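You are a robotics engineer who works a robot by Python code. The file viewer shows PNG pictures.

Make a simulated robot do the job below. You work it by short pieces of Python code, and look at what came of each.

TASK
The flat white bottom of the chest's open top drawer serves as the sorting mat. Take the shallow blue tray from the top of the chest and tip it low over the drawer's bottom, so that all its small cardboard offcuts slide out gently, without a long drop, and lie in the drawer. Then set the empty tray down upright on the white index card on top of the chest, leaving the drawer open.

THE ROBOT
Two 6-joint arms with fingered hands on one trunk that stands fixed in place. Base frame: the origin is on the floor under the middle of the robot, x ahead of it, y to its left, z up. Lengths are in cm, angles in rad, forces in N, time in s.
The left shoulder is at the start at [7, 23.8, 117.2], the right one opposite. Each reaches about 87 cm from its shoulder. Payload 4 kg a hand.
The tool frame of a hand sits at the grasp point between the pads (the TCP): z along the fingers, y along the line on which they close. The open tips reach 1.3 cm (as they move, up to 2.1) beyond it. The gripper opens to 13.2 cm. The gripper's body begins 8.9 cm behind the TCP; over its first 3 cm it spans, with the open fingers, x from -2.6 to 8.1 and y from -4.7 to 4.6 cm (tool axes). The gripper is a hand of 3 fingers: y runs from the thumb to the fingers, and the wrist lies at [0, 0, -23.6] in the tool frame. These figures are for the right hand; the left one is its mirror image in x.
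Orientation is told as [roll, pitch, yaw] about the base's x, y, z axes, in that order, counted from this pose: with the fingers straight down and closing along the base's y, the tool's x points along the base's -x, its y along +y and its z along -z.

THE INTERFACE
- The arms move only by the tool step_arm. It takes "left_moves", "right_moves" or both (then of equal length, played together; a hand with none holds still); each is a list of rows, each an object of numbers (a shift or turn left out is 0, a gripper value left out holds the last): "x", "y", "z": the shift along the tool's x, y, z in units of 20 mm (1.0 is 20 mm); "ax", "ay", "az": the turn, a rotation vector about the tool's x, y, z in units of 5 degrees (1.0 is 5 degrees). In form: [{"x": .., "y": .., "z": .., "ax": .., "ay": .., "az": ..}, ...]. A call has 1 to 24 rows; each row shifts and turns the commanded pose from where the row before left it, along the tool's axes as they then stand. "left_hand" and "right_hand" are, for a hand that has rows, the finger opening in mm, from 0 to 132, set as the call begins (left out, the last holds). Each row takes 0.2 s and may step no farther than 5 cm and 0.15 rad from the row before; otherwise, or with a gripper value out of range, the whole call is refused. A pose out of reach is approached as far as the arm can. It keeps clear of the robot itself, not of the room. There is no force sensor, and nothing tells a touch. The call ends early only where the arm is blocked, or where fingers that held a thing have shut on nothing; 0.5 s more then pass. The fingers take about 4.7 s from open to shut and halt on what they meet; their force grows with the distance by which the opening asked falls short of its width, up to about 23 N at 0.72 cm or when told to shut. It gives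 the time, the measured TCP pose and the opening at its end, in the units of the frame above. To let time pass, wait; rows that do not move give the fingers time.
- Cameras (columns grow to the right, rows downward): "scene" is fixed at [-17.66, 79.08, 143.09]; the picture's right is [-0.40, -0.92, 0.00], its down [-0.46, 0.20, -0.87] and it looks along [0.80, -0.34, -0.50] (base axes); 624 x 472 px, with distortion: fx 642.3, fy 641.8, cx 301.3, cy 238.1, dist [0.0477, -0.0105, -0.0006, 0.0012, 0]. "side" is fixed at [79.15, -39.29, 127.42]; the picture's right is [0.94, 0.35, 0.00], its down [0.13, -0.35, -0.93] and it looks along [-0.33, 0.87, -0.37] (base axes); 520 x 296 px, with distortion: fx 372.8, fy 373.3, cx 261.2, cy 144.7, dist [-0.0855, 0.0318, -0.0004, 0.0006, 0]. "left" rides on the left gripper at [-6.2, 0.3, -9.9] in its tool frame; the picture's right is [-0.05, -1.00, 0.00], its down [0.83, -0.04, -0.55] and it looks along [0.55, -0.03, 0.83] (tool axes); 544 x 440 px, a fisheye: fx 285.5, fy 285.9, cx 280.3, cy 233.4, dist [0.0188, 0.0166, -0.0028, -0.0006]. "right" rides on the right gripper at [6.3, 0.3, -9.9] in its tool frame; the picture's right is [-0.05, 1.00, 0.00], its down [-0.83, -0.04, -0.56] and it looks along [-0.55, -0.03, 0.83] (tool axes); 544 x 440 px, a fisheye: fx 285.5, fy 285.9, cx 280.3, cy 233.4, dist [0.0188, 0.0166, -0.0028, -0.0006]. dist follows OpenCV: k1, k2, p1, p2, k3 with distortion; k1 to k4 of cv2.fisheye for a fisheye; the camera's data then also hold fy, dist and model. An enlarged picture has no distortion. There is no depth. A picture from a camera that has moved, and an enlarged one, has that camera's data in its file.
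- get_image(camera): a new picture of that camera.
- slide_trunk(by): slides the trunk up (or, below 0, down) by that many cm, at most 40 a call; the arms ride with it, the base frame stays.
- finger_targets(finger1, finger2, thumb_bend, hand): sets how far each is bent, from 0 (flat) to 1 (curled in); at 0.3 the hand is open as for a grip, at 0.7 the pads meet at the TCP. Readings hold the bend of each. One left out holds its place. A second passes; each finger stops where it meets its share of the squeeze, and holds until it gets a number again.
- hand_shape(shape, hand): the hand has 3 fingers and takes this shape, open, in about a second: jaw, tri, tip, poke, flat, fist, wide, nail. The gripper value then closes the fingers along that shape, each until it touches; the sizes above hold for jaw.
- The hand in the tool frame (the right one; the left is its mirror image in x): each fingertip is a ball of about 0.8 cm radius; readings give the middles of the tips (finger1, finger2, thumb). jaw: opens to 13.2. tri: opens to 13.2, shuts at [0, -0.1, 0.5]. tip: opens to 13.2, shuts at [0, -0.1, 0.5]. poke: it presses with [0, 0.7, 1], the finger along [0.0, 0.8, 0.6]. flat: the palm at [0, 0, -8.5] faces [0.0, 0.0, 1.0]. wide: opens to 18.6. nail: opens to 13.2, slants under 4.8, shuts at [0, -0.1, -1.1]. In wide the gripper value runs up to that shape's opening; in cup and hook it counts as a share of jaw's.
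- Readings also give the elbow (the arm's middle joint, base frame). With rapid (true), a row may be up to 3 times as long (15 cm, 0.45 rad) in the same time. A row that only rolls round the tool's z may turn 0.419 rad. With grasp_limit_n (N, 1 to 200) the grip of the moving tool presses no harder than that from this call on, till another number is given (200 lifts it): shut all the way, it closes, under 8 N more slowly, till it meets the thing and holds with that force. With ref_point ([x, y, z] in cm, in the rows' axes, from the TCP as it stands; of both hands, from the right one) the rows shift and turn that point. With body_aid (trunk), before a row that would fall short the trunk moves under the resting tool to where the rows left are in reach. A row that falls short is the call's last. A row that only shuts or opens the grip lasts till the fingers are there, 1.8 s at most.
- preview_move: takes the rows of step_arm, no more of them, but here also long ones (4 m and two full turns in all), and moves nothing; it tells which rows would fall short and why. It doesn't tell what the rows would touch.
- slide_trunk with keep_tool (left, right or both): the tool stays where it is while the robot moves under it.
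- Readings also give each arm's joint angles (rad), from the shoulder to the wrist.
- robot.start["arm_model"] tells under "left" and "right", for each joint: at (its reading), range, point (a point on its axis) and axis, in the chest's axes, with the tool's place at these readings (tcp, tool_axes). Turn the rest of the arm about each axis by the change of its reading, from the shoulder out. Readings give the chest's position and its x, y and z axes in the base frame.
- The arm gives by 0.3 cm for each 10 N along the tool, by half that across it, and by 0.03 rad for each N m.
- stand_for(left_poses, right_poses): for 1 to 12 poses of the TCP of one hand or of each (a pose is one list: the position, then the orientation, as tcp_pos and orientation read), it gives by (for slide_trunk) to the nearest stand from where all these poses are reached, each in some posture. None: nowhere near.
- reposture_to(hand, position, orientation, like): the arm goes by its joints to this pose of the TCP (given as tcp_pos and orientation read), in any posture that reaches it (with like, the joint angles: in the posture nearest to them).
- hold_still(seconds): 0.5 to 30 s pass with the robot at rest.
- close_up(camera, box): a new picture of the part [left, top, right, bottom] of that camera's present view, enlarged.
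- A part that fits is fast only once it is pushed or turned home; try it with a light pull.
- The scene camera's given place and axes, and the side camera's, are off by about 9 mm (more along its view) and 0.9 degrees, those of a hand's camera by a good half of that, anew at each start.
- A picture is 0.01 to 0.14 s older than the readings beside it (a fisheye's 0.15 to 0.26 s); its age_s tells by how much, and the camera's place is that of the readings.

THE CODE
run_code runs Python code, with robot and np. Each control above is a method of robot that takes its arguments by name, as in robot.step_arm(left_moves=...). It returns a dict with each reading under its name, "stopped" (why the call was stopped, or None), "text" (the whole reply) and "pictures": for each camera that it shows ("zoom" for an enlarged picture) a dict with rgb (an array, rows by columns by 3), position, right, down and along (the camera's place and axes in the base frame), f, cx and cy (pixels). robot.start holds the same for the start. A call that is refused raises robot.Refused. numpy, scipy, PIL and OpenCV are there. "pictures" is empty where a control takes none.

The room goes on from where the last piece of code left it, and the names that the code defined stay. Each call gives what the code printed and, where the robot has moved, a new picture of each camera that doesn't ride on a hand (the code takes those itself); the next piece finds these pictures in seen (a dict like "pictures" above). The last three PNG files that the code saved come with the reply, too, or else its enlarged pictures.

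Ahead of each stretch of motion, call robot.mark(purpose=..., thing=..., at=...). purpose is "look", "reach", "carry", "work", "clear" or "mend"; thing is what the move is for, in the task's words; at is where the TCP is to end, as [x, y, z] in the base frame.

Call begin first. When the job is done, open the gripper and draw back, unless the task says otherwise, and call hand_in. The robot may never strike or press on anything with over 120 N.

Request:
begin()

```text
The code runs in /workdir/runs/start0.
time_s: 0.0
left_tcp_pos: [35.41, 52.15, 115.01]
left_orientation: [0.001, 0.002, 0.0]
left_finger_gap: 13.2
left_shape: jaw
left_bend: [0.3, 0.3, 0.3]
left_fingertips: [[-1.23, 7.37, 0.49], [1.2, 7.35, 0.51], [0.13, -7.48, 0.34]]
left_joint angles: [0.435, 1.843, 0.0, 1.751, -1.225, 1.95, -1.386]
left_elbow: [6.16, 54.7, 126.38]
right_tcp_pos: [62.3, 0.48, 115.05]
right_orientation: [-0.001, 0.002, 0.001]
right_finger_gap: 13.19
right_shape: jaw
right_bend: [0.3, 0.3, 0.3]
right_fingertips: [[1.21, 7.37, 0.52], [-1.17, 7.45, 0.5], [0.0, -7.46, 0.34]]
right_joint angles: [1.902, -0.387, 0.0, 0.084, 0.134, -1.958, -1.152]
right_elbow: [34.3, -11.69, 129.79]
trunk travel left (down, up): [-61.8, 32.2]
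chest position: [0.31, 0.18, 117.09]
chest axes: [[1.0, 0.0, -0.0025], [0.0, 1.0, -0.0018], [0.0025, 0.0018, 1.0]]
at 0 s; pictures: scene, side
```

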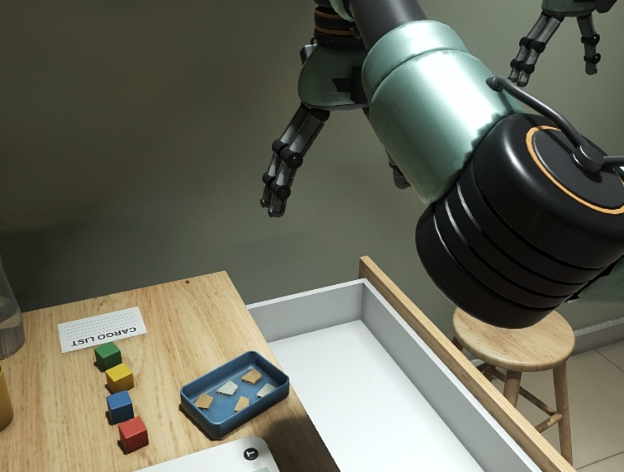

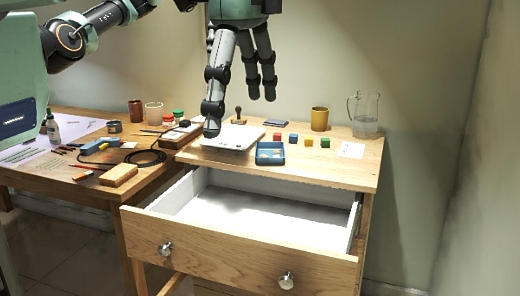

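```python
from PIL import Image
import cv2
print(robot.start.keys())
print(robot.start['arm_model'])
for k,p in robot.start['pictures'].items():
    print(k,{a:b for a,b in p.items() if a!='rgb'})
z1=robot.close_up(camera='scene',box=[160,330,310,450])
z2=robot.close_up(camera='side',box=[230,120,310,180])
z3=robot.get_image(camera='left')
for n,z in (('z1',z1),('z2',z2),('z3',z3)):
    for k,p in z['pictures'].items():
        print(n,k,p['rgb'].shape,{a:b for a,b in p.items() if a!='rgb'})
        Image.fromarray(p['rgb']).save(n+'.png')
```

```text
dict_keys(['stopped', 'text', 'time_s', 'left_tcp_pos', 'left_orientation', 'left_finger_gap', 'left_shape', 'left_bend', 'left_fingertips', 'left_joint angles', 'left_elbow', 'right_tcp_pos', 'right_orientation', 'right_finger_gap', 'right_shape', 'right_bend', 'right_fingertips', 'right_joint angles', 'right_elbow', 'trunk travel left (down, up)', 'chest position', 'chest axes', 'pictures', 'arm_model'])
{'left': {'at': [0.43424, 1.84289, 0.0, 1.75057, -1.22609, 1.94901, -1.38509], 'range': [[-1.15192, 2.96706], [-0.40143, 2.56563], [0.0, 0.0], [0.03491, 2.51327], [-2.86234, 2.86234], [-2.00713, 2.00713], [-3.00197, 3.00197]], 'point': [[6.71, 16.57, 0.09], [6.71, 23.55, 0.1], [5.62, 32.81, 2.46], [5.78, 54.41, 9.23], [15.13, 55.5, 13.94], [34.69, 51.79, 21.93], [34.71, 51.81, 16.43]], 'axis': [[0.0, -1.0, -0.0018], [0.9061, -0.0008, 0.423], [0.0, 0.0, 0.0], [0.4075, 0.2703, -0.8723], [-0.9118, 0.1728, -0.3724], [0.1849, 0.9828, 0.0035], [-0.0039, -0.0028, 1.0]], 'slides': [False, False, False, False, False, False, False], 'tcp': [34.78, 51.86, -1.71], 'tool_axes': [[-1.0, 0.0002, -0.0039], [0.0002, 1.0, 0.0028], [0.0039, 0.0028, -1.0]]}, 'right': {'at': [1.90258, -0.38729, 0.0, 0.08395, 0.13352, -1.95896, -1.15174], 'range':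 [[-1.15192, 2.96706], [-0.40143, 2.56563], [0.0, 0.0], [0.03491, 2.51327], [-2.86234, 2.86234], [-2.00713, 2.00713], [-3.00197, 3.00197]], 'point': [[6.71, -17.0, 0.03], [6.71, -23.98, 0.02], [15.12, -20.36, 2.94], [33.77, -11.9, 12.6], [43.48, -8.01, 13.72], [61.59, 0.05, 21.93], [61.61, 0.06, 16.43]], 'axis': [[0.0, -1.0, -0.0018], [0.328, 0.0017, -0.9447], [0.0, 0.0, 0.0], [0.3567, -0.9262, 0.1222], [0.8442, 0.3756, 0.3825], [0.4068, -0.9135, -0.0008], [0.0036, 0.0025, -1.0]], 'slides': [False, False, False, False, False, False, False], 'tcp': [61.68, 0.11, -1.71], 'tool_axes': [[-1.0, 0.0001, -0.0036], [0.0001, 1.0, 0.0025], [0.0036, 0.0025, -1.0]]}}
scene {'position': array([-17.66,  79.08, 143.09]), 'right': array([-0.3966, -0.918 ,  0.    ]), 'down': array([-0.4552,  0.1966, -0.8684]), 'along': array([ 0.7972, -0.3444, -0.4958]), 'f': 642.3, 'cx': 301.3, 'cy': 238.1, 'fy': 641.8, 'dist': array([ 0.0477, -0.0105, -0.0006,  0.0012,  0.    ]), 'model': 'radial', 'age_s': 0.139}
right {'position': array([ 55.98,   0.9 , 124.94]), 'right': array([5.210e-02, 9.986e-01, 7.000e-04]), 'down': array([ 0.8312, -0.0438,  0.5541]), 'along': array([ 0.5534, -0.0282, -0.8324]), 'f': 285.5, 'cx': 280.3, 'cy': 233.4, 'fy': 285.9, 'dist': array([ 0.0188,  0.0166, -0.0028, -0.0006]), 'model': 'fisheye', 'age_s': 0.173}
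left {'position': array([ 41.59,  52.47, 124.91]), 'right': array([ 0.0519, -0.9987,  0.0025]), 'down': array([-0.8298, -0.0417,  0.5566]), 'along': array([-0.5557, -0.0308, -0.8308]), 'f': 285.5, 'cx': 280.3, 'cy': 233.4, 'fy': 285.9, 'dist': array([ 0.0188,  0.0166, -0.0028, -0.0006]), 'model': 'fisheye', 'age_s': 0.198}
side {'position': array([ 79.15, -39.29, 127.42]), 'right': array([0.9353, 0.3539, 0.    ]), 'down': array([ 0.1316, -0.3477, -0.9283]), 'along': array([-0.3285,  0.8683, -0.3718]), 'f': 372.8, 'cx': 261.2, 'cy': 144.7, 'fy': 373.3, 'dist': array([-0.0855,  0.0318, -0.0004,  0.0006,  0.    ]), 'model': 'radial', 'age_s': 0.12}
z1 zoom (471, 624, 3) {'position': array([-17.66,  79.08, 143.09]), 'right': array([-0.3966, -0.918 ,  0.    ]), 'down': array([-0.4552,  0.1966, -0.8684]), 'along': array([ 0.7972, -0.3444, -0.4958]), 'f': 2535.8, 'cx': 573.1, 'cy': -362.3, 'age_s': 0.139}
z2 zoom (295, 520, 3) {'position': array([ 79.15, -39.29, 127.42]), 'right': array([0.9353, 0.3539, 0.    ]), 'down': array([ 0.1316, -0.3477, -0.9283]), 'along': array([-0.3285,  0.8683, -0.3718]), 'f': 1833.6, 'cx': 216.5, 'cy': 121.5, 'age_s': 0.12}
z3 left (440, 544, 3) {'position': array([ 41.59,  52.47, 124.91]), 'right': array([ 0.0519, -0.9987,  0.0025]), 'down': array([-0.8298, -0.0417,  0.5566]), 'along': array([-0.5557, -0.0308, -0.8308]), 'f': 285.5, 'cx': 280.3, 'cy': 233.4, 'fy': 285.9, 'dist': array([ 0.0188,  0.0166, -0.0028, -0.0006]), 'model': 'fisheye', 'age_s': 0.198}
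at 0 s; pictures: z1.png, z2.png, z3.png
```

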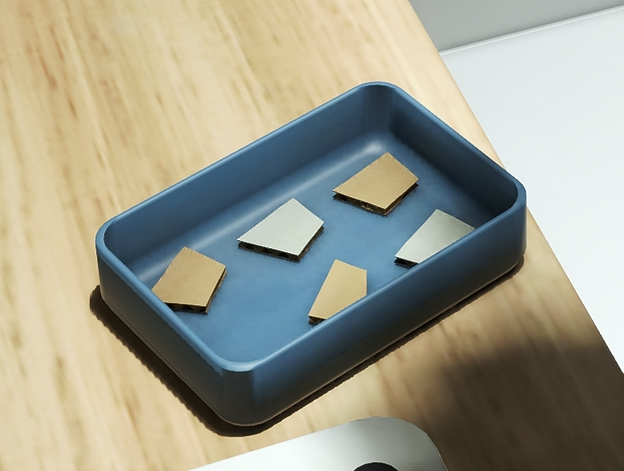

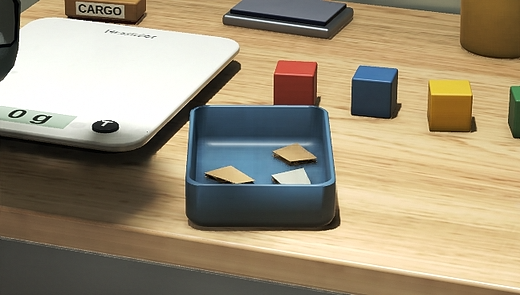

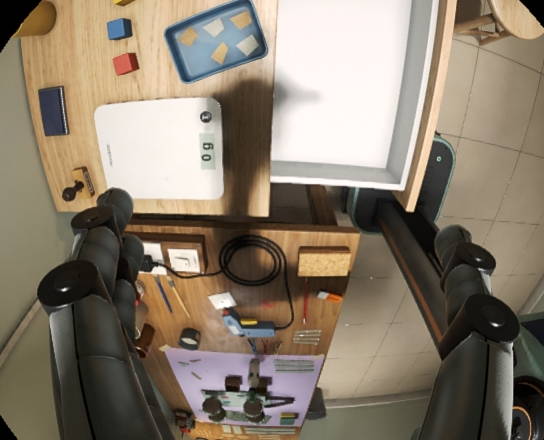

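```python
def ray(p,u,v):
    f=p['f'];fy=p.get('fy',f)
    K=np.array([[f,0,p['cx']],[0,fy,p['cy']],[0,0,1.]])
    pt=np.array([[[u,v]]],float)
    m=p.get('model')
    if m=='fisheye': x,y=cv2.fisheye.undistortPoints(pt,K,np.array(p['dist'],float))[0,0]
    elif m=='radial': x,y=cv2.undistortPoints(pt,K,np.array(p['dist'],float))[0,0]
    else: x,y=(u-p['cx'])/f,(v-p['cy'])/fy
    d=x*np.array(p['right'])+y*np.array(p['down'])+np.array(p['along'])
    return np.array(p['position'],float),d/np.linalg.norm(d)
def proj(p,X):
    X=np.atleast_2d(np.array(X,float))-np.array(p['position'])
    c=np.stack([X@p['right'],X@p['down'],X@p['along']],1)
    f=p['f'];fy=p.get('fy',f)
    K=np.array([[f,0,p['cx']],[0,fy,p['cy']],[0,0,1.]])
    m=p.get('model')
    if m=='fisheye': return cv2.fisheye.projectPoints(c[:,None,:],np.zeros(3),np.zeros(3),K,np.array(p['dist'],float))[0][:,0]
    d=np.array(p['dist'],float) if m=='radial' else np.zeros(5)
    return cv2.projectPoints(c,np.zeros(3),np.zeros(3),K,d)[0][:,0]
def tri(*obs):
    A=np.zeros((3,3));b=np.zeros(3);rs=[]
    for p,u,v in obs:
        o,d=ray(p,u,v);M=np.eye(3)-np.outer(d,d);A+=M;b+=M@o;rs.append((o,M))
    X=np.linalg.solve(A,b)
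    return X.round(2),[round(float(np.linalg.norm(M@(X-o))),2) for o,M in rs]
def onz(p,u,v,z):
    o,d=ray(p,u,v);return (o+d*(z-o[2])/d[2]).round(2)
def zoom(cam,box,name=None):
    p=robot.close_up(camera=cam,box=box)['pictures']['zoom']
    if name: Image.fromarray(p['rgb']).save(name)
    return p
def big(p,name,s=2):
    im=Image.fromarray(p['rgb']);im.resize((im.width*s,im.height*s),Image.LANCZOS).save(name)
S0=robot.start['pictures']['scene'];D0=robot.start['pictures']['side'];L0=robot.start['pictures']['left'];R0=robot.start['pictures']['right']
big(S0,'a.png');big(D0,'b.png',3);big(L0,'c.png')
```

```text
at 0 s; pictures: a.png, b.png, c.png
```

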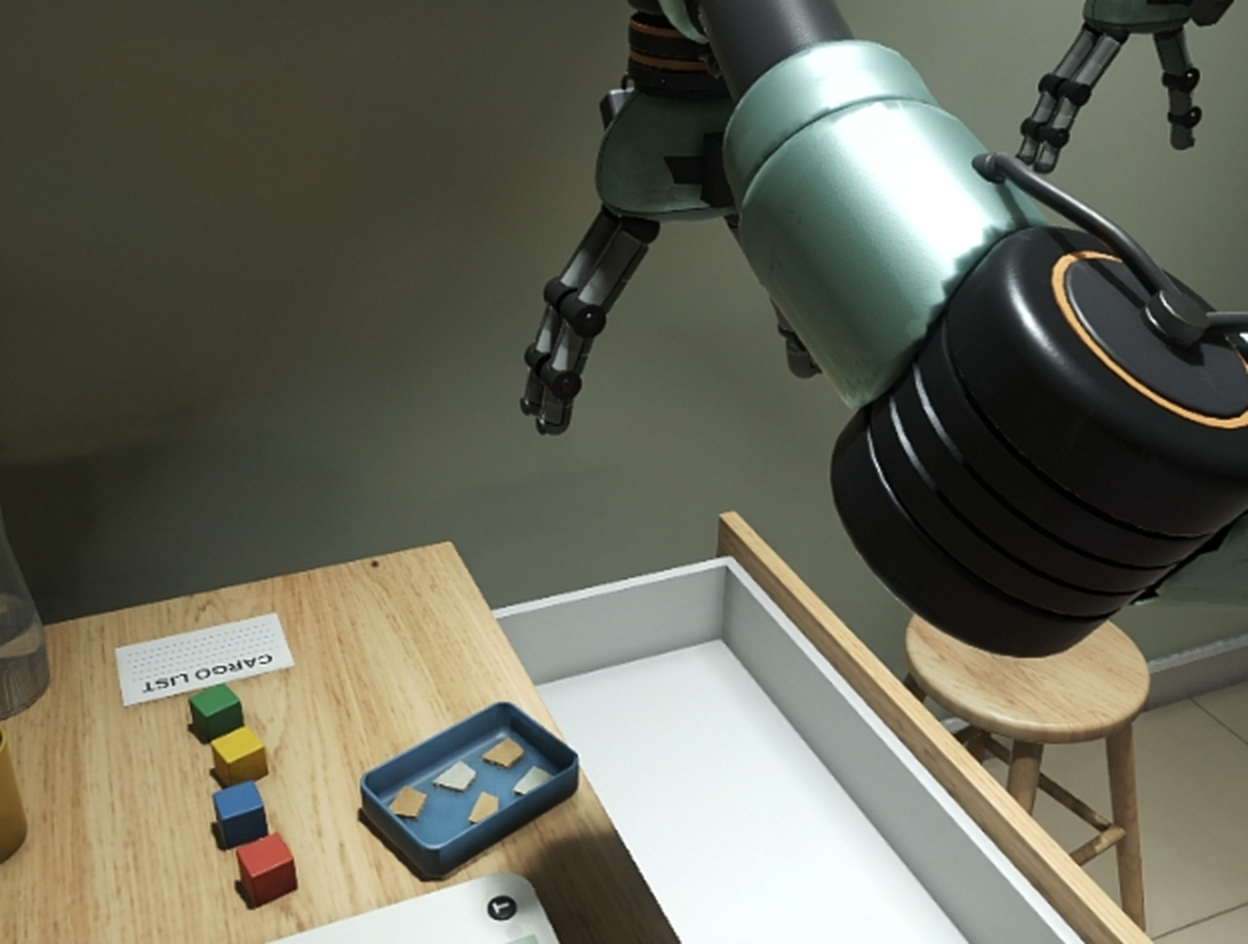

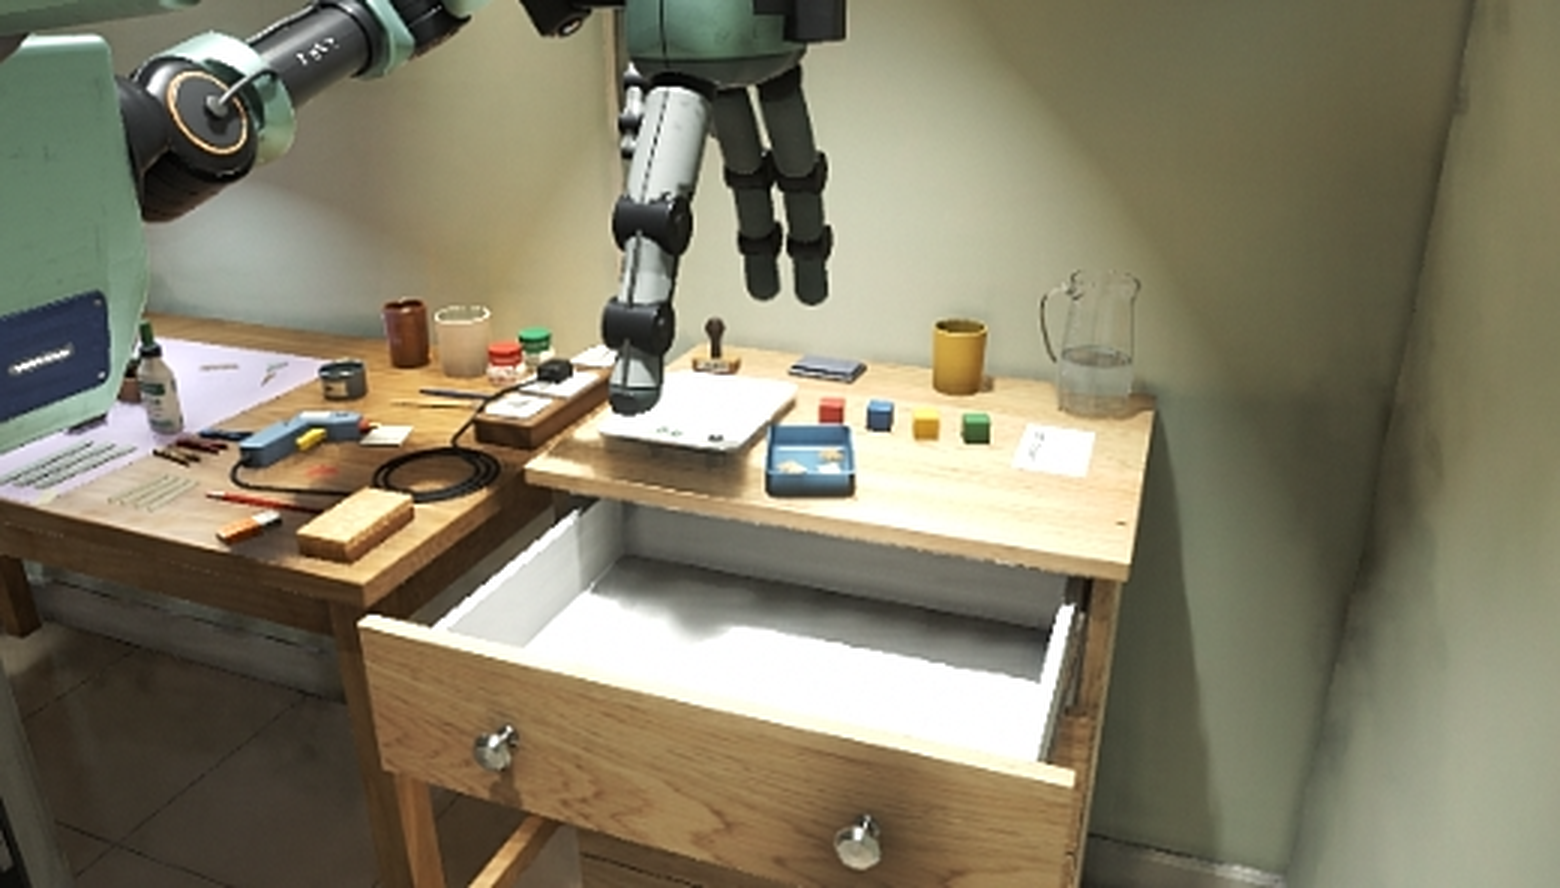

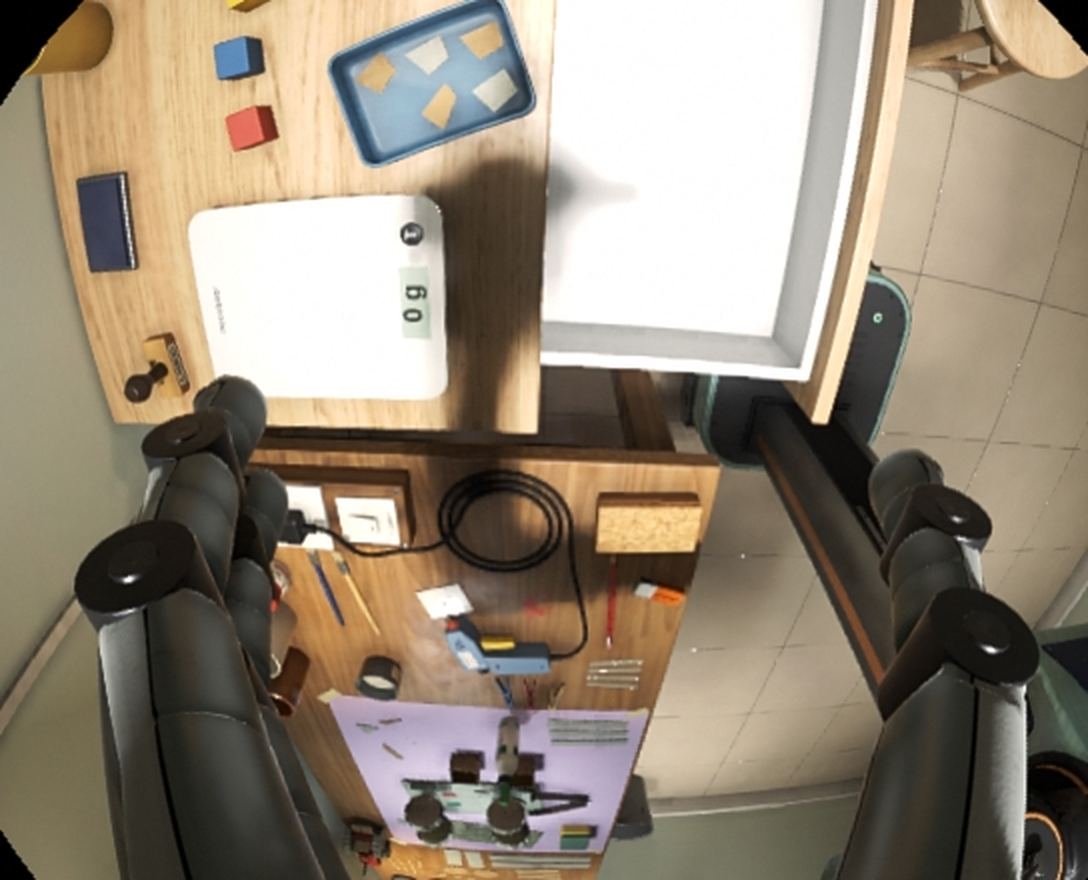

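```python
big(R0,'a.png')
Zs_tray=z1['pictures']['zoom'];Zd_tray=z2['pictures']['zoom']
Zl_tray=zoom('left',[150,0,280,100],'b.png');print({a:b for a,b in Zl_tray.items() if a!='rgb'})
Zs_card=zoom('scene',[40,290,170,400],'c.png')
```

```text
{'position': array([ 41.59,  52.47, 124.91]), 'right': array([ 0.0519, -0.9987,  0.0025]), 'down': array([-0.8298, -0.0417,  0.5566]), 'along': array([-0.5557, -0.0308, -0.8308]), 'f': 864.8, 'cx': 544.9, 'cy': 976.1, 'age_s': 0.198}
at 0 s; pictures: a.png, b.png, c.png
```

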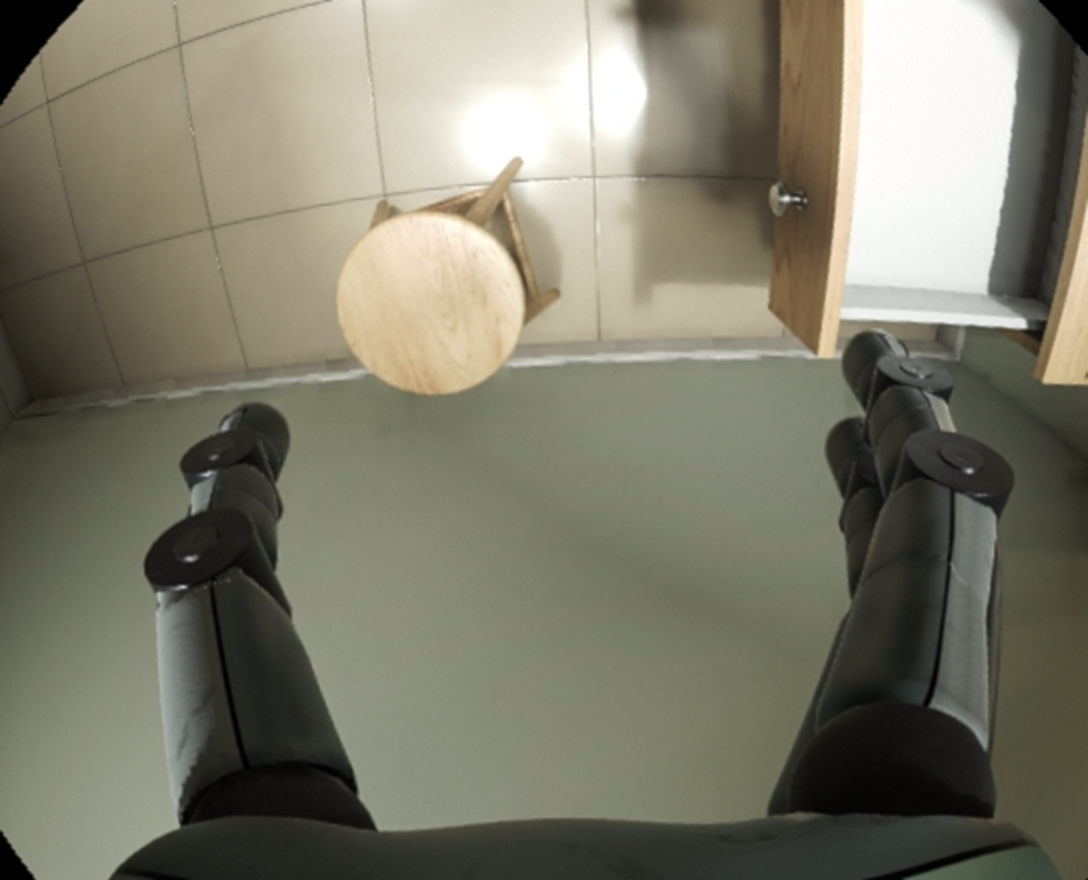

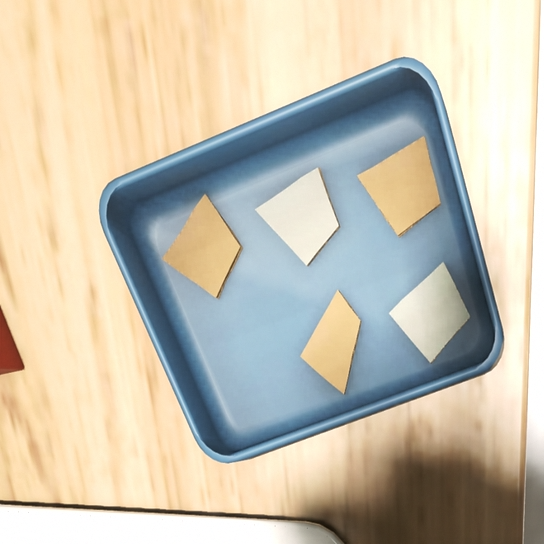

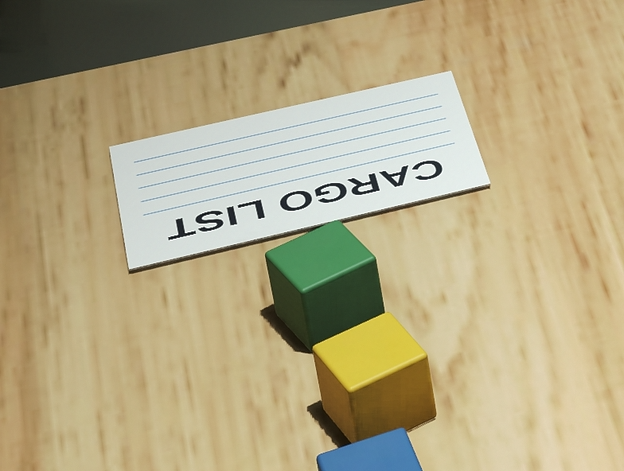

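```python
Zd_card=zoom('side',[295,120,395,180],'a.png')
Zd_dr=zoom('side',[280,170,400,280],'b.png')
Zs_dr=zoom('scene',[210,240,400,370],'c.png')
```

```text
at 0 s; pictures: a.png, b.png, c.png
```

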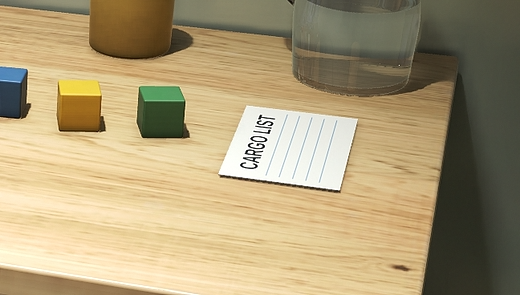

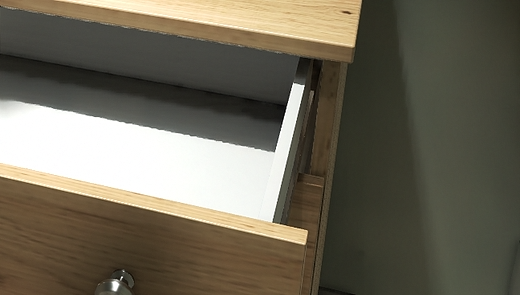

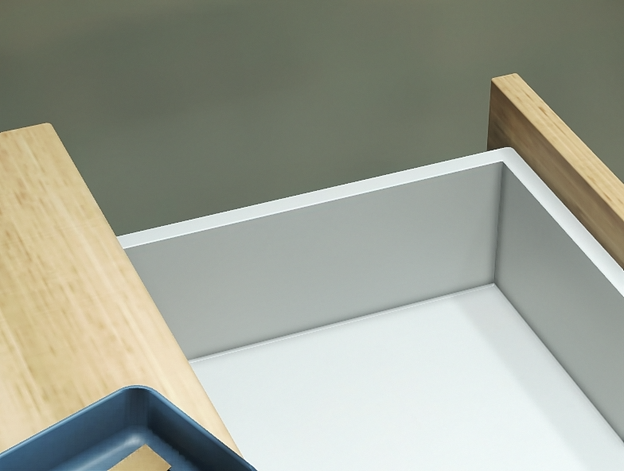

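```python
Zd_dl=zoom('side',[110,145,220,230],'a.png')
Zl_dl=zoom('left',[255,130,435,230],'b.png')
Zr_dr=zoom('right',[385,110,544,210],'c.png')
```

```text
at 0 s; pictures: a.png, b.png, c.png
```

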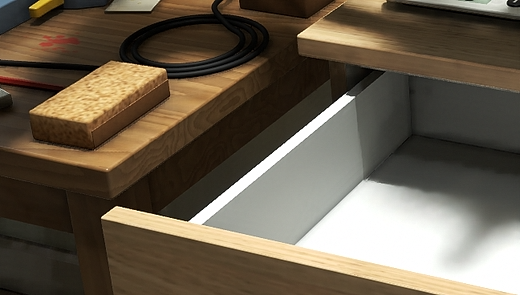

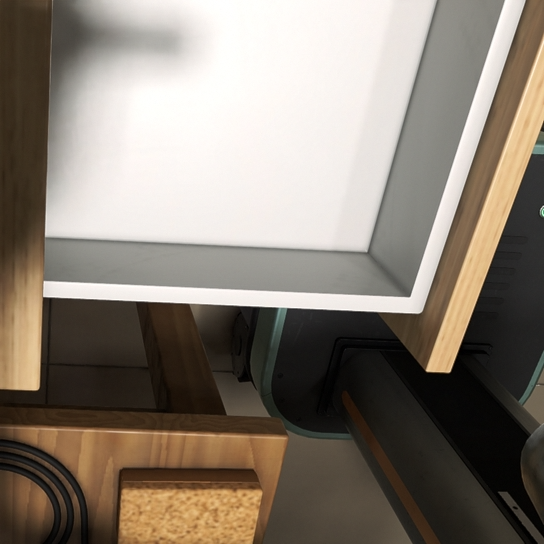

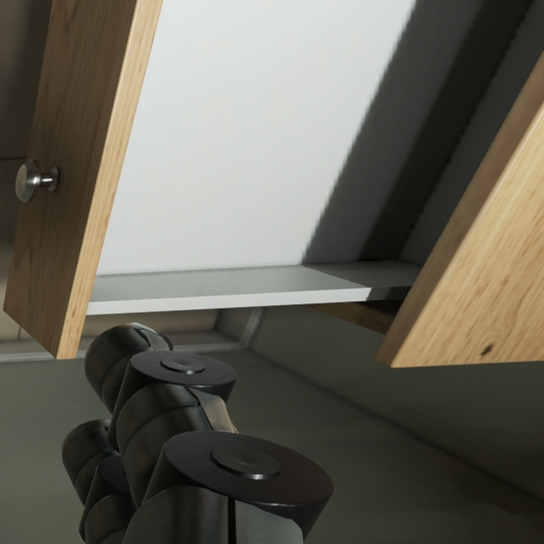

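```python
from scipy.optimize import least_squares
from scipy.spatial.transform import Rotation as Rot, Slerp
obs={
'card_mp':[('S',Zs_card,129,270),('D',Zd_card,247,106)],
'card_pp':[('S',Zs_card,110,146),('D',Zd_card,357,119)],
'card_pm':[('S',Zs_card,451,71),('D',Zd_card,340,190)],
'card_mm':[('S',Zs_card,490,185),('D',Zd_card,219,174)],
'top_pm':[('S',Zs_dr,50,123),('D',Zd_dr,355,46),('R',Zr_dr,391,367)],
'knot':[('S',S0,187.3,281.8),('D',Zd_card,400,267),('R',Zr_dr,487,349)],
'top_mm':[('L',Zl_dl,40,390),('D',Zd_dl,297,37)],
'fr_pm':[('S',Zs_dr,516,73),('D',Zd_dr,306,241),('R',Zr_dr,57,359)],
'fr_pp':[('S',Zs_dr,492,79),('D',Zd_dr,308,231),('R',Zr_dr,75,359)],
'fr_mm':[('L',Zl_dl,450,372),('D',Zd_dl,102,217)],
'fr_mp':[('L',Zl_dl,427,372),('D',Zd_dl,116,207)],
'A1':[('S',Zs_tray,186,247),('L',Zl_tray,206,194)],
'A2':[('S',Zs_tray,226,265),('L',Zl_tray,241,249)],
'A3':[('S',Zs_tray,205,308),('L',Zl_tray,217,298),('D',Zd_tray,273,151)],
'B1':[('S',Zs_tray,293,198),('L',Zl_tray,319,168)],
'B4':[('S',Zs_tray,237,239),('L',Zl_tray,256,209),('D',Zd_tray,304,168)],
'C1':[('S',Zs_tray,387,152),('L',Zl_tray,424,137)],
'C4':[('S',Zs_tray,333,191),('L',Zl_tray,358,176)],
'D1':[('S',Zs_tray,337,259),('L',Zl_tray,339,290),('D',Zd_tray,254,180)],
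'E1':[('S',Zs_tray,437,209),('L',Zl_tray,444,262)],
'E4':[('S',Zs_tray,395,256),('L',Zl_tray,389,314)],
'tare':[('S',S0,250.3,453.5),('L',L0,206,116.5),('D',Zd_tray,105,125)],
}
cams=['S','D','L','R'];names=list(obs)
def corr(p,c):
    q=dict(p);B=np.stack([p['right'],p['down'],p['along']],1)
    B2=B@Rot.from_rotvec(c[3:]).as_matrix()
    q['position']=np.array(p['position'])+B@c[:3];q['right'],q['down'],q['along']=B2.T
    return q
X0=np.array([tri(*[(p,u,v) for c,p,u,v in obs[n]])[0] for n in names])
for n in names: print(n,tri(*[(p,u,v) for c,p,u,v in obs[n]]))
sig={'S':np.array([.55,.55,.9,.009,.009,.009]),'D':np.array([.55,.55,.9,.009,.009,.009]),'L':np.array([.3,.3,.5,.005,.005,.005]),'R':np.array([.3,.3,.5,.005,.005,.005])}
def res(x):
    C={c:x[6*i:6*i+6] for i,c in enumerate(cams)};X=dict(zip(names,x[24:].reshape(-1,3)));r=[]
    for c in cams: r+=list(C[c]/sig[c])
    for n in names:
        for c,p,u,v in obs[n]:
            o,d=ray(corr(p,C[c]),u,v);w=X[n]-o;r+=list((w/np.linalg.norm(w)-d)/0.0012)
    for g in (['card_mp','card_pp','card_pm','card_mm'],['top_pm','knot','top_mm'],['fr_pm','fr_pp','fr_mm','fr_mp'],['A1','A2','A3','B1','B4','C1','C4','D1','E1','E4']):
        z=np.array([X[n][2] for n in g]);r+=list((z-z.mean())/0.07)
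    return np.array(r)
sol=least_squares(res,np.r_[np.zeros(24),X0.ravel()],loss='soft_l1')
C={c:sol.x[6*i:6*i+6] for i,c in enumerate(cams)};X=dict(zip(names,sol.x[24:].reshape(-1,3)))
print(sol.cost,{c:C[c].round(3) for c in C})
for n in names: print(n,X[n].round(2),tri(*[(corr(p,C[c]),u,v) for c,p,u,v in obs[n]])[1])
```

```text
card_mp (array([63.56, 81.82, 81.34]), [0.43, 0.43])
card_pp (array([71.04, 81.77, 81.41]), [0.39, 0.39])
card_pm (array([71.3 , 69.45, 81.16]), [0.3, 0.3])
card_mm (array([63.75, 69.49, 81.11]), [0.35, 0.35])
top_pm (array([77.42, 52.67, 80.36]), [0.29, 0.35, 0.43])
knot (array([76.06, 59.89, 80.57]), [0.43, 0.46, 0.55])
top_mm (array([14.8 , 52.99, 79.82]), [0.18, 0.18])
fr_pm (array([76.2 , 24.4 , 77.67]), [0.11, 0.17, 0.2])
fr_pp (array([76.26, 25.98, 77.57]), [0.08, 0.23, 0.24])
fr_mm (array([16.55, 23.83, 77.53]), [0.06, 0.06])
fr_mp (array([16.45, 25.44, 77.45]), [0.05, 0.05])
A1 (array([47.25, 65.38, 81.92]), [0.09, 0.09])
A2 (array([45.75, 64.34, 82.  ]), [0.15, 0.15])
A3 (array([44.05, 65.41, 81.52]), [0.5, 0.14, 0.63])
B1 (array([48.24, 61.18, 81.8 ]), [0.14, 0.14])
B4 (array([46.8 , 63.5 , 81.52]), [0.48, 0.16, 0.63])
C1 (array([49.29, 57.3 , 81.72]), [0.14, 0.14])
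C4 (array([48.09, 59.76, 81.74]), [0.13, 0.13])
D1 (array([44.51, 60.59, 81.5 ]), [0.52, 0.17, 0.67])
E1 (array([45.8 , 56.66, 81.7 ]), [0.18, 0.18])
E4 (array([44.08, 58.84, 81.81]), [0.18, 0.18])
tare (array([33.47, 62.94, 82.78]), [0.73, 0.15, 0.84])
9.335083587237381 {'S': array([ 0.315,  0.08 , -0.791,  0.002, -0.004, -0.015]), 'D': array([ 2.080e-01, -2.660e-01,  1.051e+00, -1.000e-03,  6.000e-03,
        8.000e-03]), 'L': array([-0.026, -0.316,  0.333,  0.003, -0.002,  0.001]), 'R': array([-0.104,  0.05 , -0.788, -0.   ,  0.003,  0.002])}
card_mp [64.03 82.24 80.83] [0.03, 0.03]
card_pp [71.54 82.25 80.84] [0.01, 0.01]
card_pm [71.72 69.75 80.83] [0.01, 0.01]
card_mm [64.17 69.73 80.82] [0.04, 0.04]
top_pm [77.49 53.06 80.48] [0.01, 0.04, 0.02]
knot [76.17 60.39 80.53] [0.06, 0.05, 0.06]
top_mm [15.92 53.16 80.5 ] [0.02, 0.02]
fr_pm [76.2  24.6  78.02] [0.02, 0.05, 0.03]
fr_pp [76.25 26.2  77.98] [0.03, 0.08, 0.1]
fr_mm [17.31 24.63 78.02] [0.01, 0.01]
fr_mp [17.23 26.22 78.  ] [0.01, 0.01]
A1 [47.43 65.37 81.4 ] [0.05, 0.05]
A2 [45.91 64.3  81.41] [0.0, 0.0]
A3 [44.37 65.47 81.38] [0.02, 0.01, 0.03]
B1 [48.37 61.11 81.39] [0.01, 0.01]
B4 [47.11 63.57 81.39] [0.02, 0.03, 0.02]
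C1 [49.4  57.22 81.4 ] [0.01, 0.01]
C4 [48.22 59.69 81.39] [0.0, 0.0]
D1 [44.85 60.65 81.4 ] [0.02, 0.03, 0.04]
E1 [45.91 56.55 81.39] [0.02, 0.02]
E4 [44.21 58.74 81.4 ] [0.01, 0.01]
tare [33.88 62.98 82.65] [0.07, 0.07, 0.1]
at 0 s; pictures: none, as the robot has not moved
```

```python
cS=lambda p:corr(p,C['S']);cD=lambda p:corr(p,C['D']);cL=lambda p:corr(p,C['L']);cR=lambda p:corr(p,C['R'])
def onp(p,u,v,ax,val):
    o,d=ray(p,u,v);return (o+d*(val-o[ax])/d[ax]).round(2)
print('outer box top corner far',onp(cS(Zs_dr),510,147,1,26.2),'near',onp(cL(Zl_dl),421,313,1,26.2))
for z in (74.5,75,75.5):
  print(z,'inner top',onz(cS(Zs_dr),503,161,z),onz(cL(Zl_dl),410,297,z))
for y in (27.2,27.4,27.6):
  print('floor corner',onp(cS(Zs_dr),495,283,1,y),onp(cL(Zl_dl),368,252,1,y))
print('scale',[onz(cL(L0),u/2,v/2,82.6) for u,v in [(443,195),(188,212),(447,398)]])
print('green',tri((cS(Zs_card),265,255),(cD(Zd_card),138,87)),tri((cS(Zs_card),338,220),(cD(Zd_card),185,101)))
print([onz(cS(Zs_card),u,v,83.6) for u,v in [(265,255),(338,220),(376,258),(303,292)]])
print('yellow',[onz(cS(Zs_card),u,v,83.6) for u,v in [(313,347),(388,312),(428,354),(352,391)]])
print('red',[onz(cS(S0),u/2,v/2,83.6) for u,v in [(236,848),(277,832),(294,856),(252,874)]])
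print('jug',[onz(cD(Zd_card),u,v,80.6) for u,v in [(293,75),(410,80),(350,96)]])
# tray fit by silhouettes
def mask(p):
    h=cv2.cvtColor(p['rgb'],cv2.COLOR_RGB2HSV);rgb=p['rgb'].astype(int)
    return ((rgb[...,2]-rgb[...,0])>8).astype(np.uint8)
def rr(cx,cy,th,L,W,r,n=8):
    P=[]
    for k,(sx,sy) in enumerate([(1,1),(-1,1),(-1,-1),(1,-1)]):
        for a in np.linspace(k*np.pi/2,(k+1)*np.pi/2,n):
            P.append([sx*(L/2-r)+r*np.cos(a),sy*(W/2-r)+r*np.sin(a)])
    P=np.array(P);c,s=np.cos(th),np.sin(th)
    return P@np.array([[c,s],[-s,c]])+[cx,cy]
rimS=[(130,207),(200,169),(300,115),(350,89),(378,82),(420,105),(480,151),(520,183),(96,240),(130,290),(200,352),(235,372),(300,341),(400,282),(490,228)]
rimL=[(150,165),(250,121),(380,63),(440,95),(470,215),(500,330),(470,380),(350,423),(250,459),(190,435),(150,340),(105,235),(100,205),(410,57),(222,462),(503,352)]
rimD=[(220,106),(300,106),(332,150),(187,150),(220,186),(300,186)]
def dist_rr(P,cx,cy,th,L,W,r):
    c,s=np.cos(th),np.sin(th);q=np.abs((P-[cx,cy])@np.array([[c,-s],[s,c]]))-[L/2-r,W/2-r]
    return np.linalg.norm(np.maximum(q,0),axis=1)+np.minimum(q.max(1),0)-r
def oz(p,u,v,z):
    o,d=ray(p,u,v);return (o+d*(z-o[2])/d[2])
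def rs(x):
    P=[oz(cS(Zs_tray),u,v,x[6]) for u,v in rimS]+[oz(cL(Zl_tray),u,v,x[6]) for u,v in rimL]+[oz(cD(Zd_tray),u,v,x[6]) for u,v in rimD]
    return dist_rr(np.array(P)[:,:2],*x[:6])
s=least_squares(rs,[45.5,61,1.95,14,9,1,83.5]);T0=s.x;print(s.x.round(3),np.degrees(s.x[2]),s.fun.round(2))
ims=[]
for p in (cS(Zs_tray),cD(Zd_tray),cL(Zl_tray)):
    im=p['rgb'].copy()
    for z,col in ((T0[6],(255,0,0)),(80.6,(0,255,0))):
        P=rr(*T0[:6]);uv=proj(p,np.c_[P,np.full(len(P),z)])
        cv2.polylines(im,[uv.round().astype(np.int32)],True,col,1)
    ims.append(im)
for n,im in zip('abc',ims): Image.fromarray(im).save(n+'.png')
```

```text
outer box top corner far [73.45 26.2  74.78] near [20.14 26.2  74.57]
74.5 inner top [72.64 27.07 74.5 ] [21.28 27.32 74.5 ]
75 inner top [71.98 27.45 75.  ] [21.48 27.57 75.  ]
75.5 inner top [71.32 27.83 75.5 ] [21.69 27.82 75.5 ]
floor corner [72.34 27.2  65.82] [21.17 27.2  65.2 ]
floor corner [71.99 27.4  66.12] [21.34 27.4  65.67]
floor corner [71.64 27.6  66.41] [21.5  27.6  66.14]
scale [array([36.69, 60.6 , 82.6 ]), array([36.79, 82.03, 82.6 ]), array([20.2 , 60.78, 82.6 ])]
green (array([57.79, 77.51, 83.87]), [0.88, 0.88]) (array([60.82, 75.29, 83.33]), [0.02, 0.02])
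[array([59.46, 77.83, 83.6 ]), array([60.44, 75.3 , 83.6 ]), array([57.92, 74.43, 83.6 ]), array([57.06, 76.92, 83.6 ])]
yellow [array([54.2, 77. , 83.6]), array([55.01, 74.51, 83.6 ]), array([52.49, 73.66, 83.6 ]), array([51.65, 76.16, 83.6 ])]
red [array([43.71, 76.92, 83.6 ]), array([44.09, 74.35, 83.6 ]), array([41.68, 73.75, 83.6 ]), array([41.21, 76.36, 83.6 ])]
jug [array([66.18, 90.29, 80.6 ]), array([74.32, 92.06, 80.6 ]), array([70.56, 87.3 , 80.6 ])]
[44.916 61.419  1.907 12.922  8.961  1.272 83.532] 109.25350421285198 [ 0.02  0.04  0.05  0.01  0.01 -0.04 -0.01 -0.02 -0.11  0.1  -0.04 -0.04
 -0.14 -0.1  -0.09 -0.04 -0.01  0.03 -0.03 -0.07 -0.04  0.09  0.08  0.07
  0.11  0.04 -0.01 -0.01  0.03 -0.    0.15 -0.05 -0.03 -0.05  0.03  0.05
  0.02]
at 0 s; pictures: a.png, b.png, c.png
```

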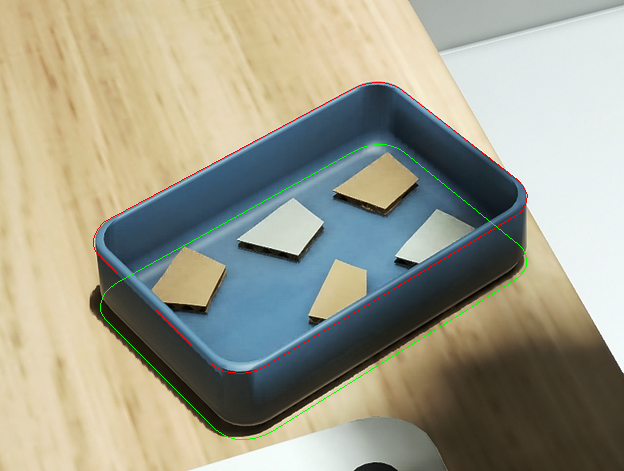

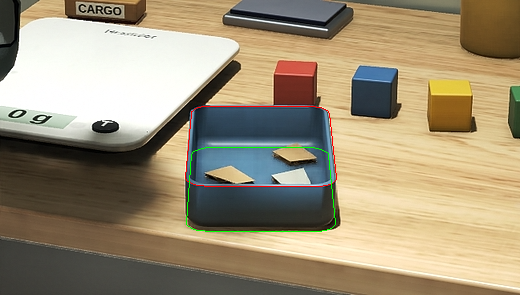

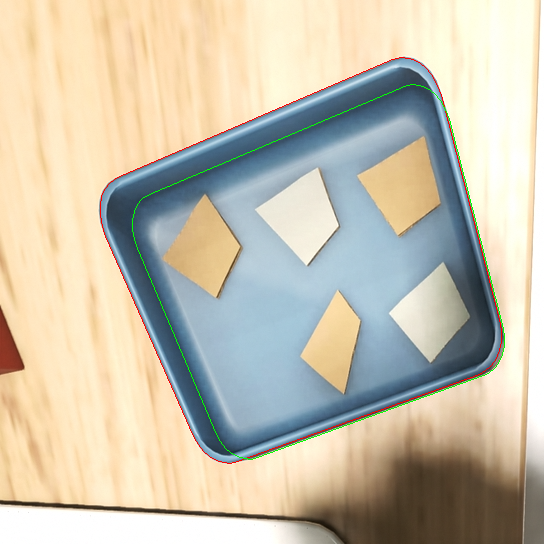

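```python
AM=robot.start['arm_model']['left']
q0=np.array(AM['at']);JP=np.array(AM['point']);JA=np.array(AM['axis']);RG=np.array(AM['range'])
CH=np.array(robot.start['chest position']);CA=np.array(robot.start['chest axes']).T
act=[0,1,3,4,5,6]
def fk(q,dz=0,full=False):
    R=np.eye(3);t=np.zeros(3);pts=[]
    for i in range(7):
        pts.append(R@JP[i]+t)
        if i==2: continue
        Ri=Rot.from_rotvec(JA[i]/np.linalg.norm(JA[i])*(q[i]-q0[i])).as_matrix()
        t=t+R@(JP[i]-Ri@JP[i]);R=R@Ri
    o=CH+[0,0,dz]
    p=CA@(R@np.array(AM['tcp'])+t)+o;Rt=CA@R@np.array(AM['tool_axes']).T
    if full: return p,Rt,np.array(pts)@CA.T+o
    return p,Rt
def ik(p,R,qi,dz=0):
    def f(x):
        q=np.zeros(7);q[act]=x;pp,RR=fk(q,dz)
        return np.r_[pp-p,20*Rot.from_matrix(RR@R.T).as_rotvec()]
    s=least_squares(f,np.clip(qi[act],RG[act,0]+1e-4,RG[act,1]-1e-4),bounds=(RG[act,0],RG[act,1]),xtol=1e-6,ftol=1e-6)
    q=np.zeros(7);q[act]=s.x
    return q,np.linalg.norm(s.fun)
RB=np.diag([-1.,1,-1])
def o2R(o): return Rot.from_euler('xyz',o).as_matrix()@RB
def R2o(R): return Rot.from_matrix(R@RB).as_euler('xyz')
print(fk(q0,0,True))
# tray frame: origin bottom centre, u to the far (pouring) end, v left, w up
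def trayR(az,T): return Rot.from_euler('ZY',[az,T],degrees=True).as_matrix()
def grip(e,side,u=-3.6,h=1.85,tipz=1.2):
    e=np.radians(e);z=np.array([np.cos(e),0,-np.sin(e)]);y=np.array([0,-side,0.]);x=np.cross(y,z)
    return np.array([u,0,h])-tipz*z,np.stack([x,y,z],1)
LIP=np.array([6.46,0,2.95])
def tool_from_tray(c,az,T,G): R=trayR(az,T);return np.array(c)+R@G[0],R@G[1]
def tool_from_lip(l,az,T,G): R=trayR(az,T);return np.array(l)+R@(G[0]-LIP),R@G[1]
def interp(a,b,n):
    s=Slerp([0,1],Rot.from_matrix([a[1],b[1]]))
    return [(a[0]+(b[0]-a[0])*t,s(t).as_matrix()) for t in np.linspace(0,1,n+1)[1:]]
np.set_printoptions(suppress=True,linewidth=170,precision=2)
for side in (1,-1):
  for dz in (0,-14):
    G=grip(48,side);print('side',side,'dz',dz)
    keys=[('pick',tool_from_tray([44.9,61.4,80.6],109.25,0,G)),('out',tool_from_tray([52,43,83],130,0,G))]
    for T,az,l in [(20,160,[50,42,76]),(45,175,[53,41,71]),(70,180,[57,40.5,68.7]),(90,180,[60,40.5,67.5]),(110,180,[60,40.5,67.5]),(125,180,[60,40.5,67.5]),(135,180,[61,40.5,68.5])]:
        keys.append(('T%d'%T,tool_from_lip(l,az,T,G)))
    q=q0.copy();cur=fk(q0,dz)
    for n,k in keys:
        for P in interp(cur,k,5): q,er=ik(*P,q,dz)
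        cur=k;pts=fk(q,dz,True)[2]
        print(n,q[act],'err %.2f'%er,'tcp',k[0],'wr',pts[5],'el',pts[3])
        if n=='pick': qp=q.copy()
    q,er=ik(*tool_from_tray([68,75.6,80.8],70,0,G),qp,dz);print('place',q[act],er)
```

```text
(array([ 35.085725,  52.036922, 115.199702]), array([[-1.00000975e+00,  2.07000000e-04,  1.40000000e-03],
       [ 1.92980000e-04,  1.00000504e+00,  1.00000000e-03],
       [-1.40036000e-03,  9.99500000e-04, -1.00001479e+00]]), array([[  7.020225,  16.750162, 117.133399],
       [  7.02025 ,  23.73018 , 117.130835],
       [  5.93615 ,  32.994428, 119.476892],
       [  6.113075,  54.606614, 126.207612],
       [ 15.47485 ,  55.705092, 130.892275],
       [ 35.054825,  52.009474, 138.840053],
       [ 35.061075,  52.019574, 133.339967]]))
side 1 dz 0
pick [-1.06  2.57  1.54 -1.4   0.96 -2.19] err 1.27 tcp [46.35 57.24 83.34] wr [ 50.18  43.36 101.75] el [ 31.97  41.19 127.59]
out [-0.82  2.57  1.67 -0.91  0.78 -2.18] err 13.94 tcp [54.83 39.63 85.74] wr [ 50.26  41.13 109.91] el [ 28.78  41.19 133.2 ]
T20 [-1.07  2.57  1.37 -0.23  0.71 -2.23] err 11.95 tcp [59.66 38.48 79.52] wr [ 53.43  46.24 104.62] el [ 32.03  41.19 127.44]
T45 [-1.11  2.57  1.39 -0.04  0.46 -2.17] err 5.90 tcp [60.8  40.32 78.53] wr [ 52.53  45.92 102.41] el [ 32.42  41.19 126.43]
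T70 [-1.08  2.57  1.57  0.86  0.06 -3.  ] err 1.83 tcp [60.91 40.5  78.84] wr [ 49.2   42.84 100.39] el [ 32.18  41.19 127.07]
T90 [-1.08  2.57  1.55  0.86  0.06 -3.  ] err 7.25 tcp [60.21 40.5  78.36] wr [ 49.68  43.12 100.98] el [ 32.1   41.19 127.27]
T110 [-1.15  2.29  1.92 -0.65 -0.88 -1.88] err 4.44 tcp [56.48 40.5  77.78] wr [35.2  41.92 92.82] el [ 27.47  47.9  122.96]
T125 [-1.15  2.07  1.96 -0.89 -0.96 -1.94] err 8.23 tcp [53.94 40.5  76.52] wr [30.58 43.82 91.15] el [ 22.24  51.88 120.63]
T135 [-1.15  1.98  1.96 -1.03 -1.01 -1.95] err 10.58 tcp [53.47 40.5  76.33] wr [28.84 44.81 90.35] el [ 19.77  53.2  119.53]
place [-1.15  2.43  1.11 -1.56  0.41 -2.93] 7.344938053611847
side 1 dz -14
pick [-0.73  2.56  1.61 -1.33  1.22 -2.37] err 0.00 tcp [46.35 57.24 83.34] wr [ 51.57  42.31 100.91] el [ 27.11  41.41 121.03]
out [-0.54  2.57  1.69 -0.86  1.05 -2.26] err 13.77 tcp [54.83 39.63 85.74] wr [ 50.3   40.84 108.  ] el [ 23.37  41.19 124.68]
T20 [-0.79  2.57  1.41 -0.36  0.97 -2.09] err 10.96 tcp [59.66 38.48 79.52] wr [ 54.63  45.62 102.99] el [ 28.22  41.19 119.93]
T45 [-0.79  2.57  1.45 -0.32  0.71 -1.88] err 4.61 tcp [60.8  40.32 78.53] wr [ 53.99  44.8  101.68] el [ 28.28  41.19 119.86]
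T70 [-0.71  2.56  1.72 -0.89  0.26 -1.25] err 0.00 tcp [60.91 40.5  78.84] wr [49.81 40.5  99.71] el [ 26.75  41.41 121.42]
T90 [-0.65  2.31  1.96 -2.86  0.32  0.48] err 0.89 tcp [60.21 40.5  78.36] wr [42.95 40.63 95.2 ] el [ 22.59  47.32 118.54]
T110 [-0.26  1.14  2.1  -2.86  0.61 -0.67] err 1.15 tcp [56.48 40.5  77.78] wr [35.68 40.58 87.54] el [ 6.5  52.79 89.29]
T125 [-0.29  0.97  1.9  -2.86  0.16 -0.89] err 6.02 tcp [53.94 40.5  76.52] wr [35.41 44.   80.13] el [ 4.7  50.15 84.88]
T135 [-0.47  0.86  1.98 -1.45 -0.39 -2.48] err 0.00 tcp [53.47 40.5  76.33] wr [29.86 40.5  75.1 ] el [ 0.11 47.94 83.07]
place [-1.1   2.53  0.97 -1.46  0.62 -3.  ] 3.8544425750061713
side -1 dz 0
pick [ 0.24  0.81  1.68 -2.86  1.97  0.19] err 5.33 tcp [46.35 57.24 83.34] wr [ 45.92  46.5  104.43] el [15.28 46.92 96.38]
out [ 0.54  0.45  1.48 -2.86  2.01  0.55] err 13.91 tcp [54.83 39.63 85.74] wr [ 53.83  40.32 105.65] el [24.47 37.78 94.01]
T20 [ 0.85  0.33  0.91 -2.86  1.99  1.07] err 5.88 tcp [59.66 38.48 79.52] wr [ 62.46  41.04 102.8 ] el [31.76 34.02 99.28]
T45 [ 0.71  0.35  1.12 -2.85  1.8   1.33] err 0.00 tcp [60.8  40.32 78.53] wr [ 59.57  40.42 102.14] el [28.95 34.73 96.29]
T70 [ 0.34  0.5   1.57 -2.64  1.42  1.57] err 0.00 tcp [60.91 40.5  78.84] wr [49.81 40.49 99.71] el [19.21 39.1  91.6 ]
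T90 [ 0.04  0.6   1.74 -2.62  0.92  1.69] err 0.00 tcp [60.21 40.5  78.36] wr [42.64 40.49 94.18] el [11.16 41.84 90.84]
T110 [-0.26  0.65  1.79 -2.86  0.33  1.95] err 0.25 tcp [56.48 40.5  77.78] wr [34.67 40.78 86.69] el [ 3.47 43.11 91.67]
T125 [-0.34  0.54  1.65 -2.32 -0.15  1.29] err 0.00 tcp [53.94 40.5  76.52] wr [30.48 40.5  79.4 ] el [ 0.71 40.3  90.26]
T135 [-0.3   0.46  1.5  -2.75 -0.42  1.65] err 0.00 tcp [53.47 40.5  76.33] wr [29.86 40.49 75.09] el [ 1.42 38.1  88.87]
place [ 0.79  0.71  0.74 -2.86  1.   -0.91] 6.371404075626066
side -1 dz -14
pick [-0.73  2.56  1.61 -1.33  1.22  0.77] err 0.00 tcp [46.35 57.24 83.34] wr [ 51.57  42.31 100.91] el [ 27.11  41.41 121.03]
out [-0.54  2.57  1.69 -0.86  1.05  0.88] err 13.76 tcp [54.83 39.63 85.74] wr [ 50.3   40.84 108.  ] el [ 23.37  41.19 124.69]
T20 [-0.79  2.57  1.41 -0.36  0.97  1.05] err 10.96 tcp [59.66 38.48 79.52] wr [ 54.63  45.62 102.99] el [ 28.22  41.19 119.93]
T45 [-0.79  2.57  1.45 -0.32  0.71  1.26] err 4.61 tcp [60.8  40.32 78.53] wr [ 53.98  44.8  101.68] el [ 28.28  41.19 119.86]
T70 [-0.71  2.56  1.72 -0.89  0.26  1.89] err 0.00 tcp [60.91 40.5  78.84] wr [49.81 40.49 99.71] el [ 26.75  41.41 121.42]
T90 [-0.59  2.22  1.91 -2.34  0.2   3.  ] err 2.86 tcp [60.21 40.5  78.36] wr [43.36 43.2  96.7 ] el [ 20.35  49.19 117.64]
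T110 [-0.26  1.14  2.1  -2.86  0.61  2.47] err 1.15 tcp [56.48 40.5  77.78] wr [35.68 40.58 87.54] el [ 6.5  52.79 89.28]
T125 [-0.29  0.97  1.9  -2.86  0.16  2.25] err 6.02 tcp [53.94 40.5  76.52] wr [35.42 43.99 80.12] el [ 4.7  50.14 84.87]
T135 [-0.47  0.86  1.98 -1.45 -0.39  0.66] err 0.00 tcp [53.47 40.5  76.33] wr [29.86 40.5  75.1 ] el [ 0.11 47.94 83.06]
place [-1.15  2.53  0.77 -1.02  0.69 -0.34] 1.6214798874716596
at 0 s; pictures: none, as the robot has not moved
```

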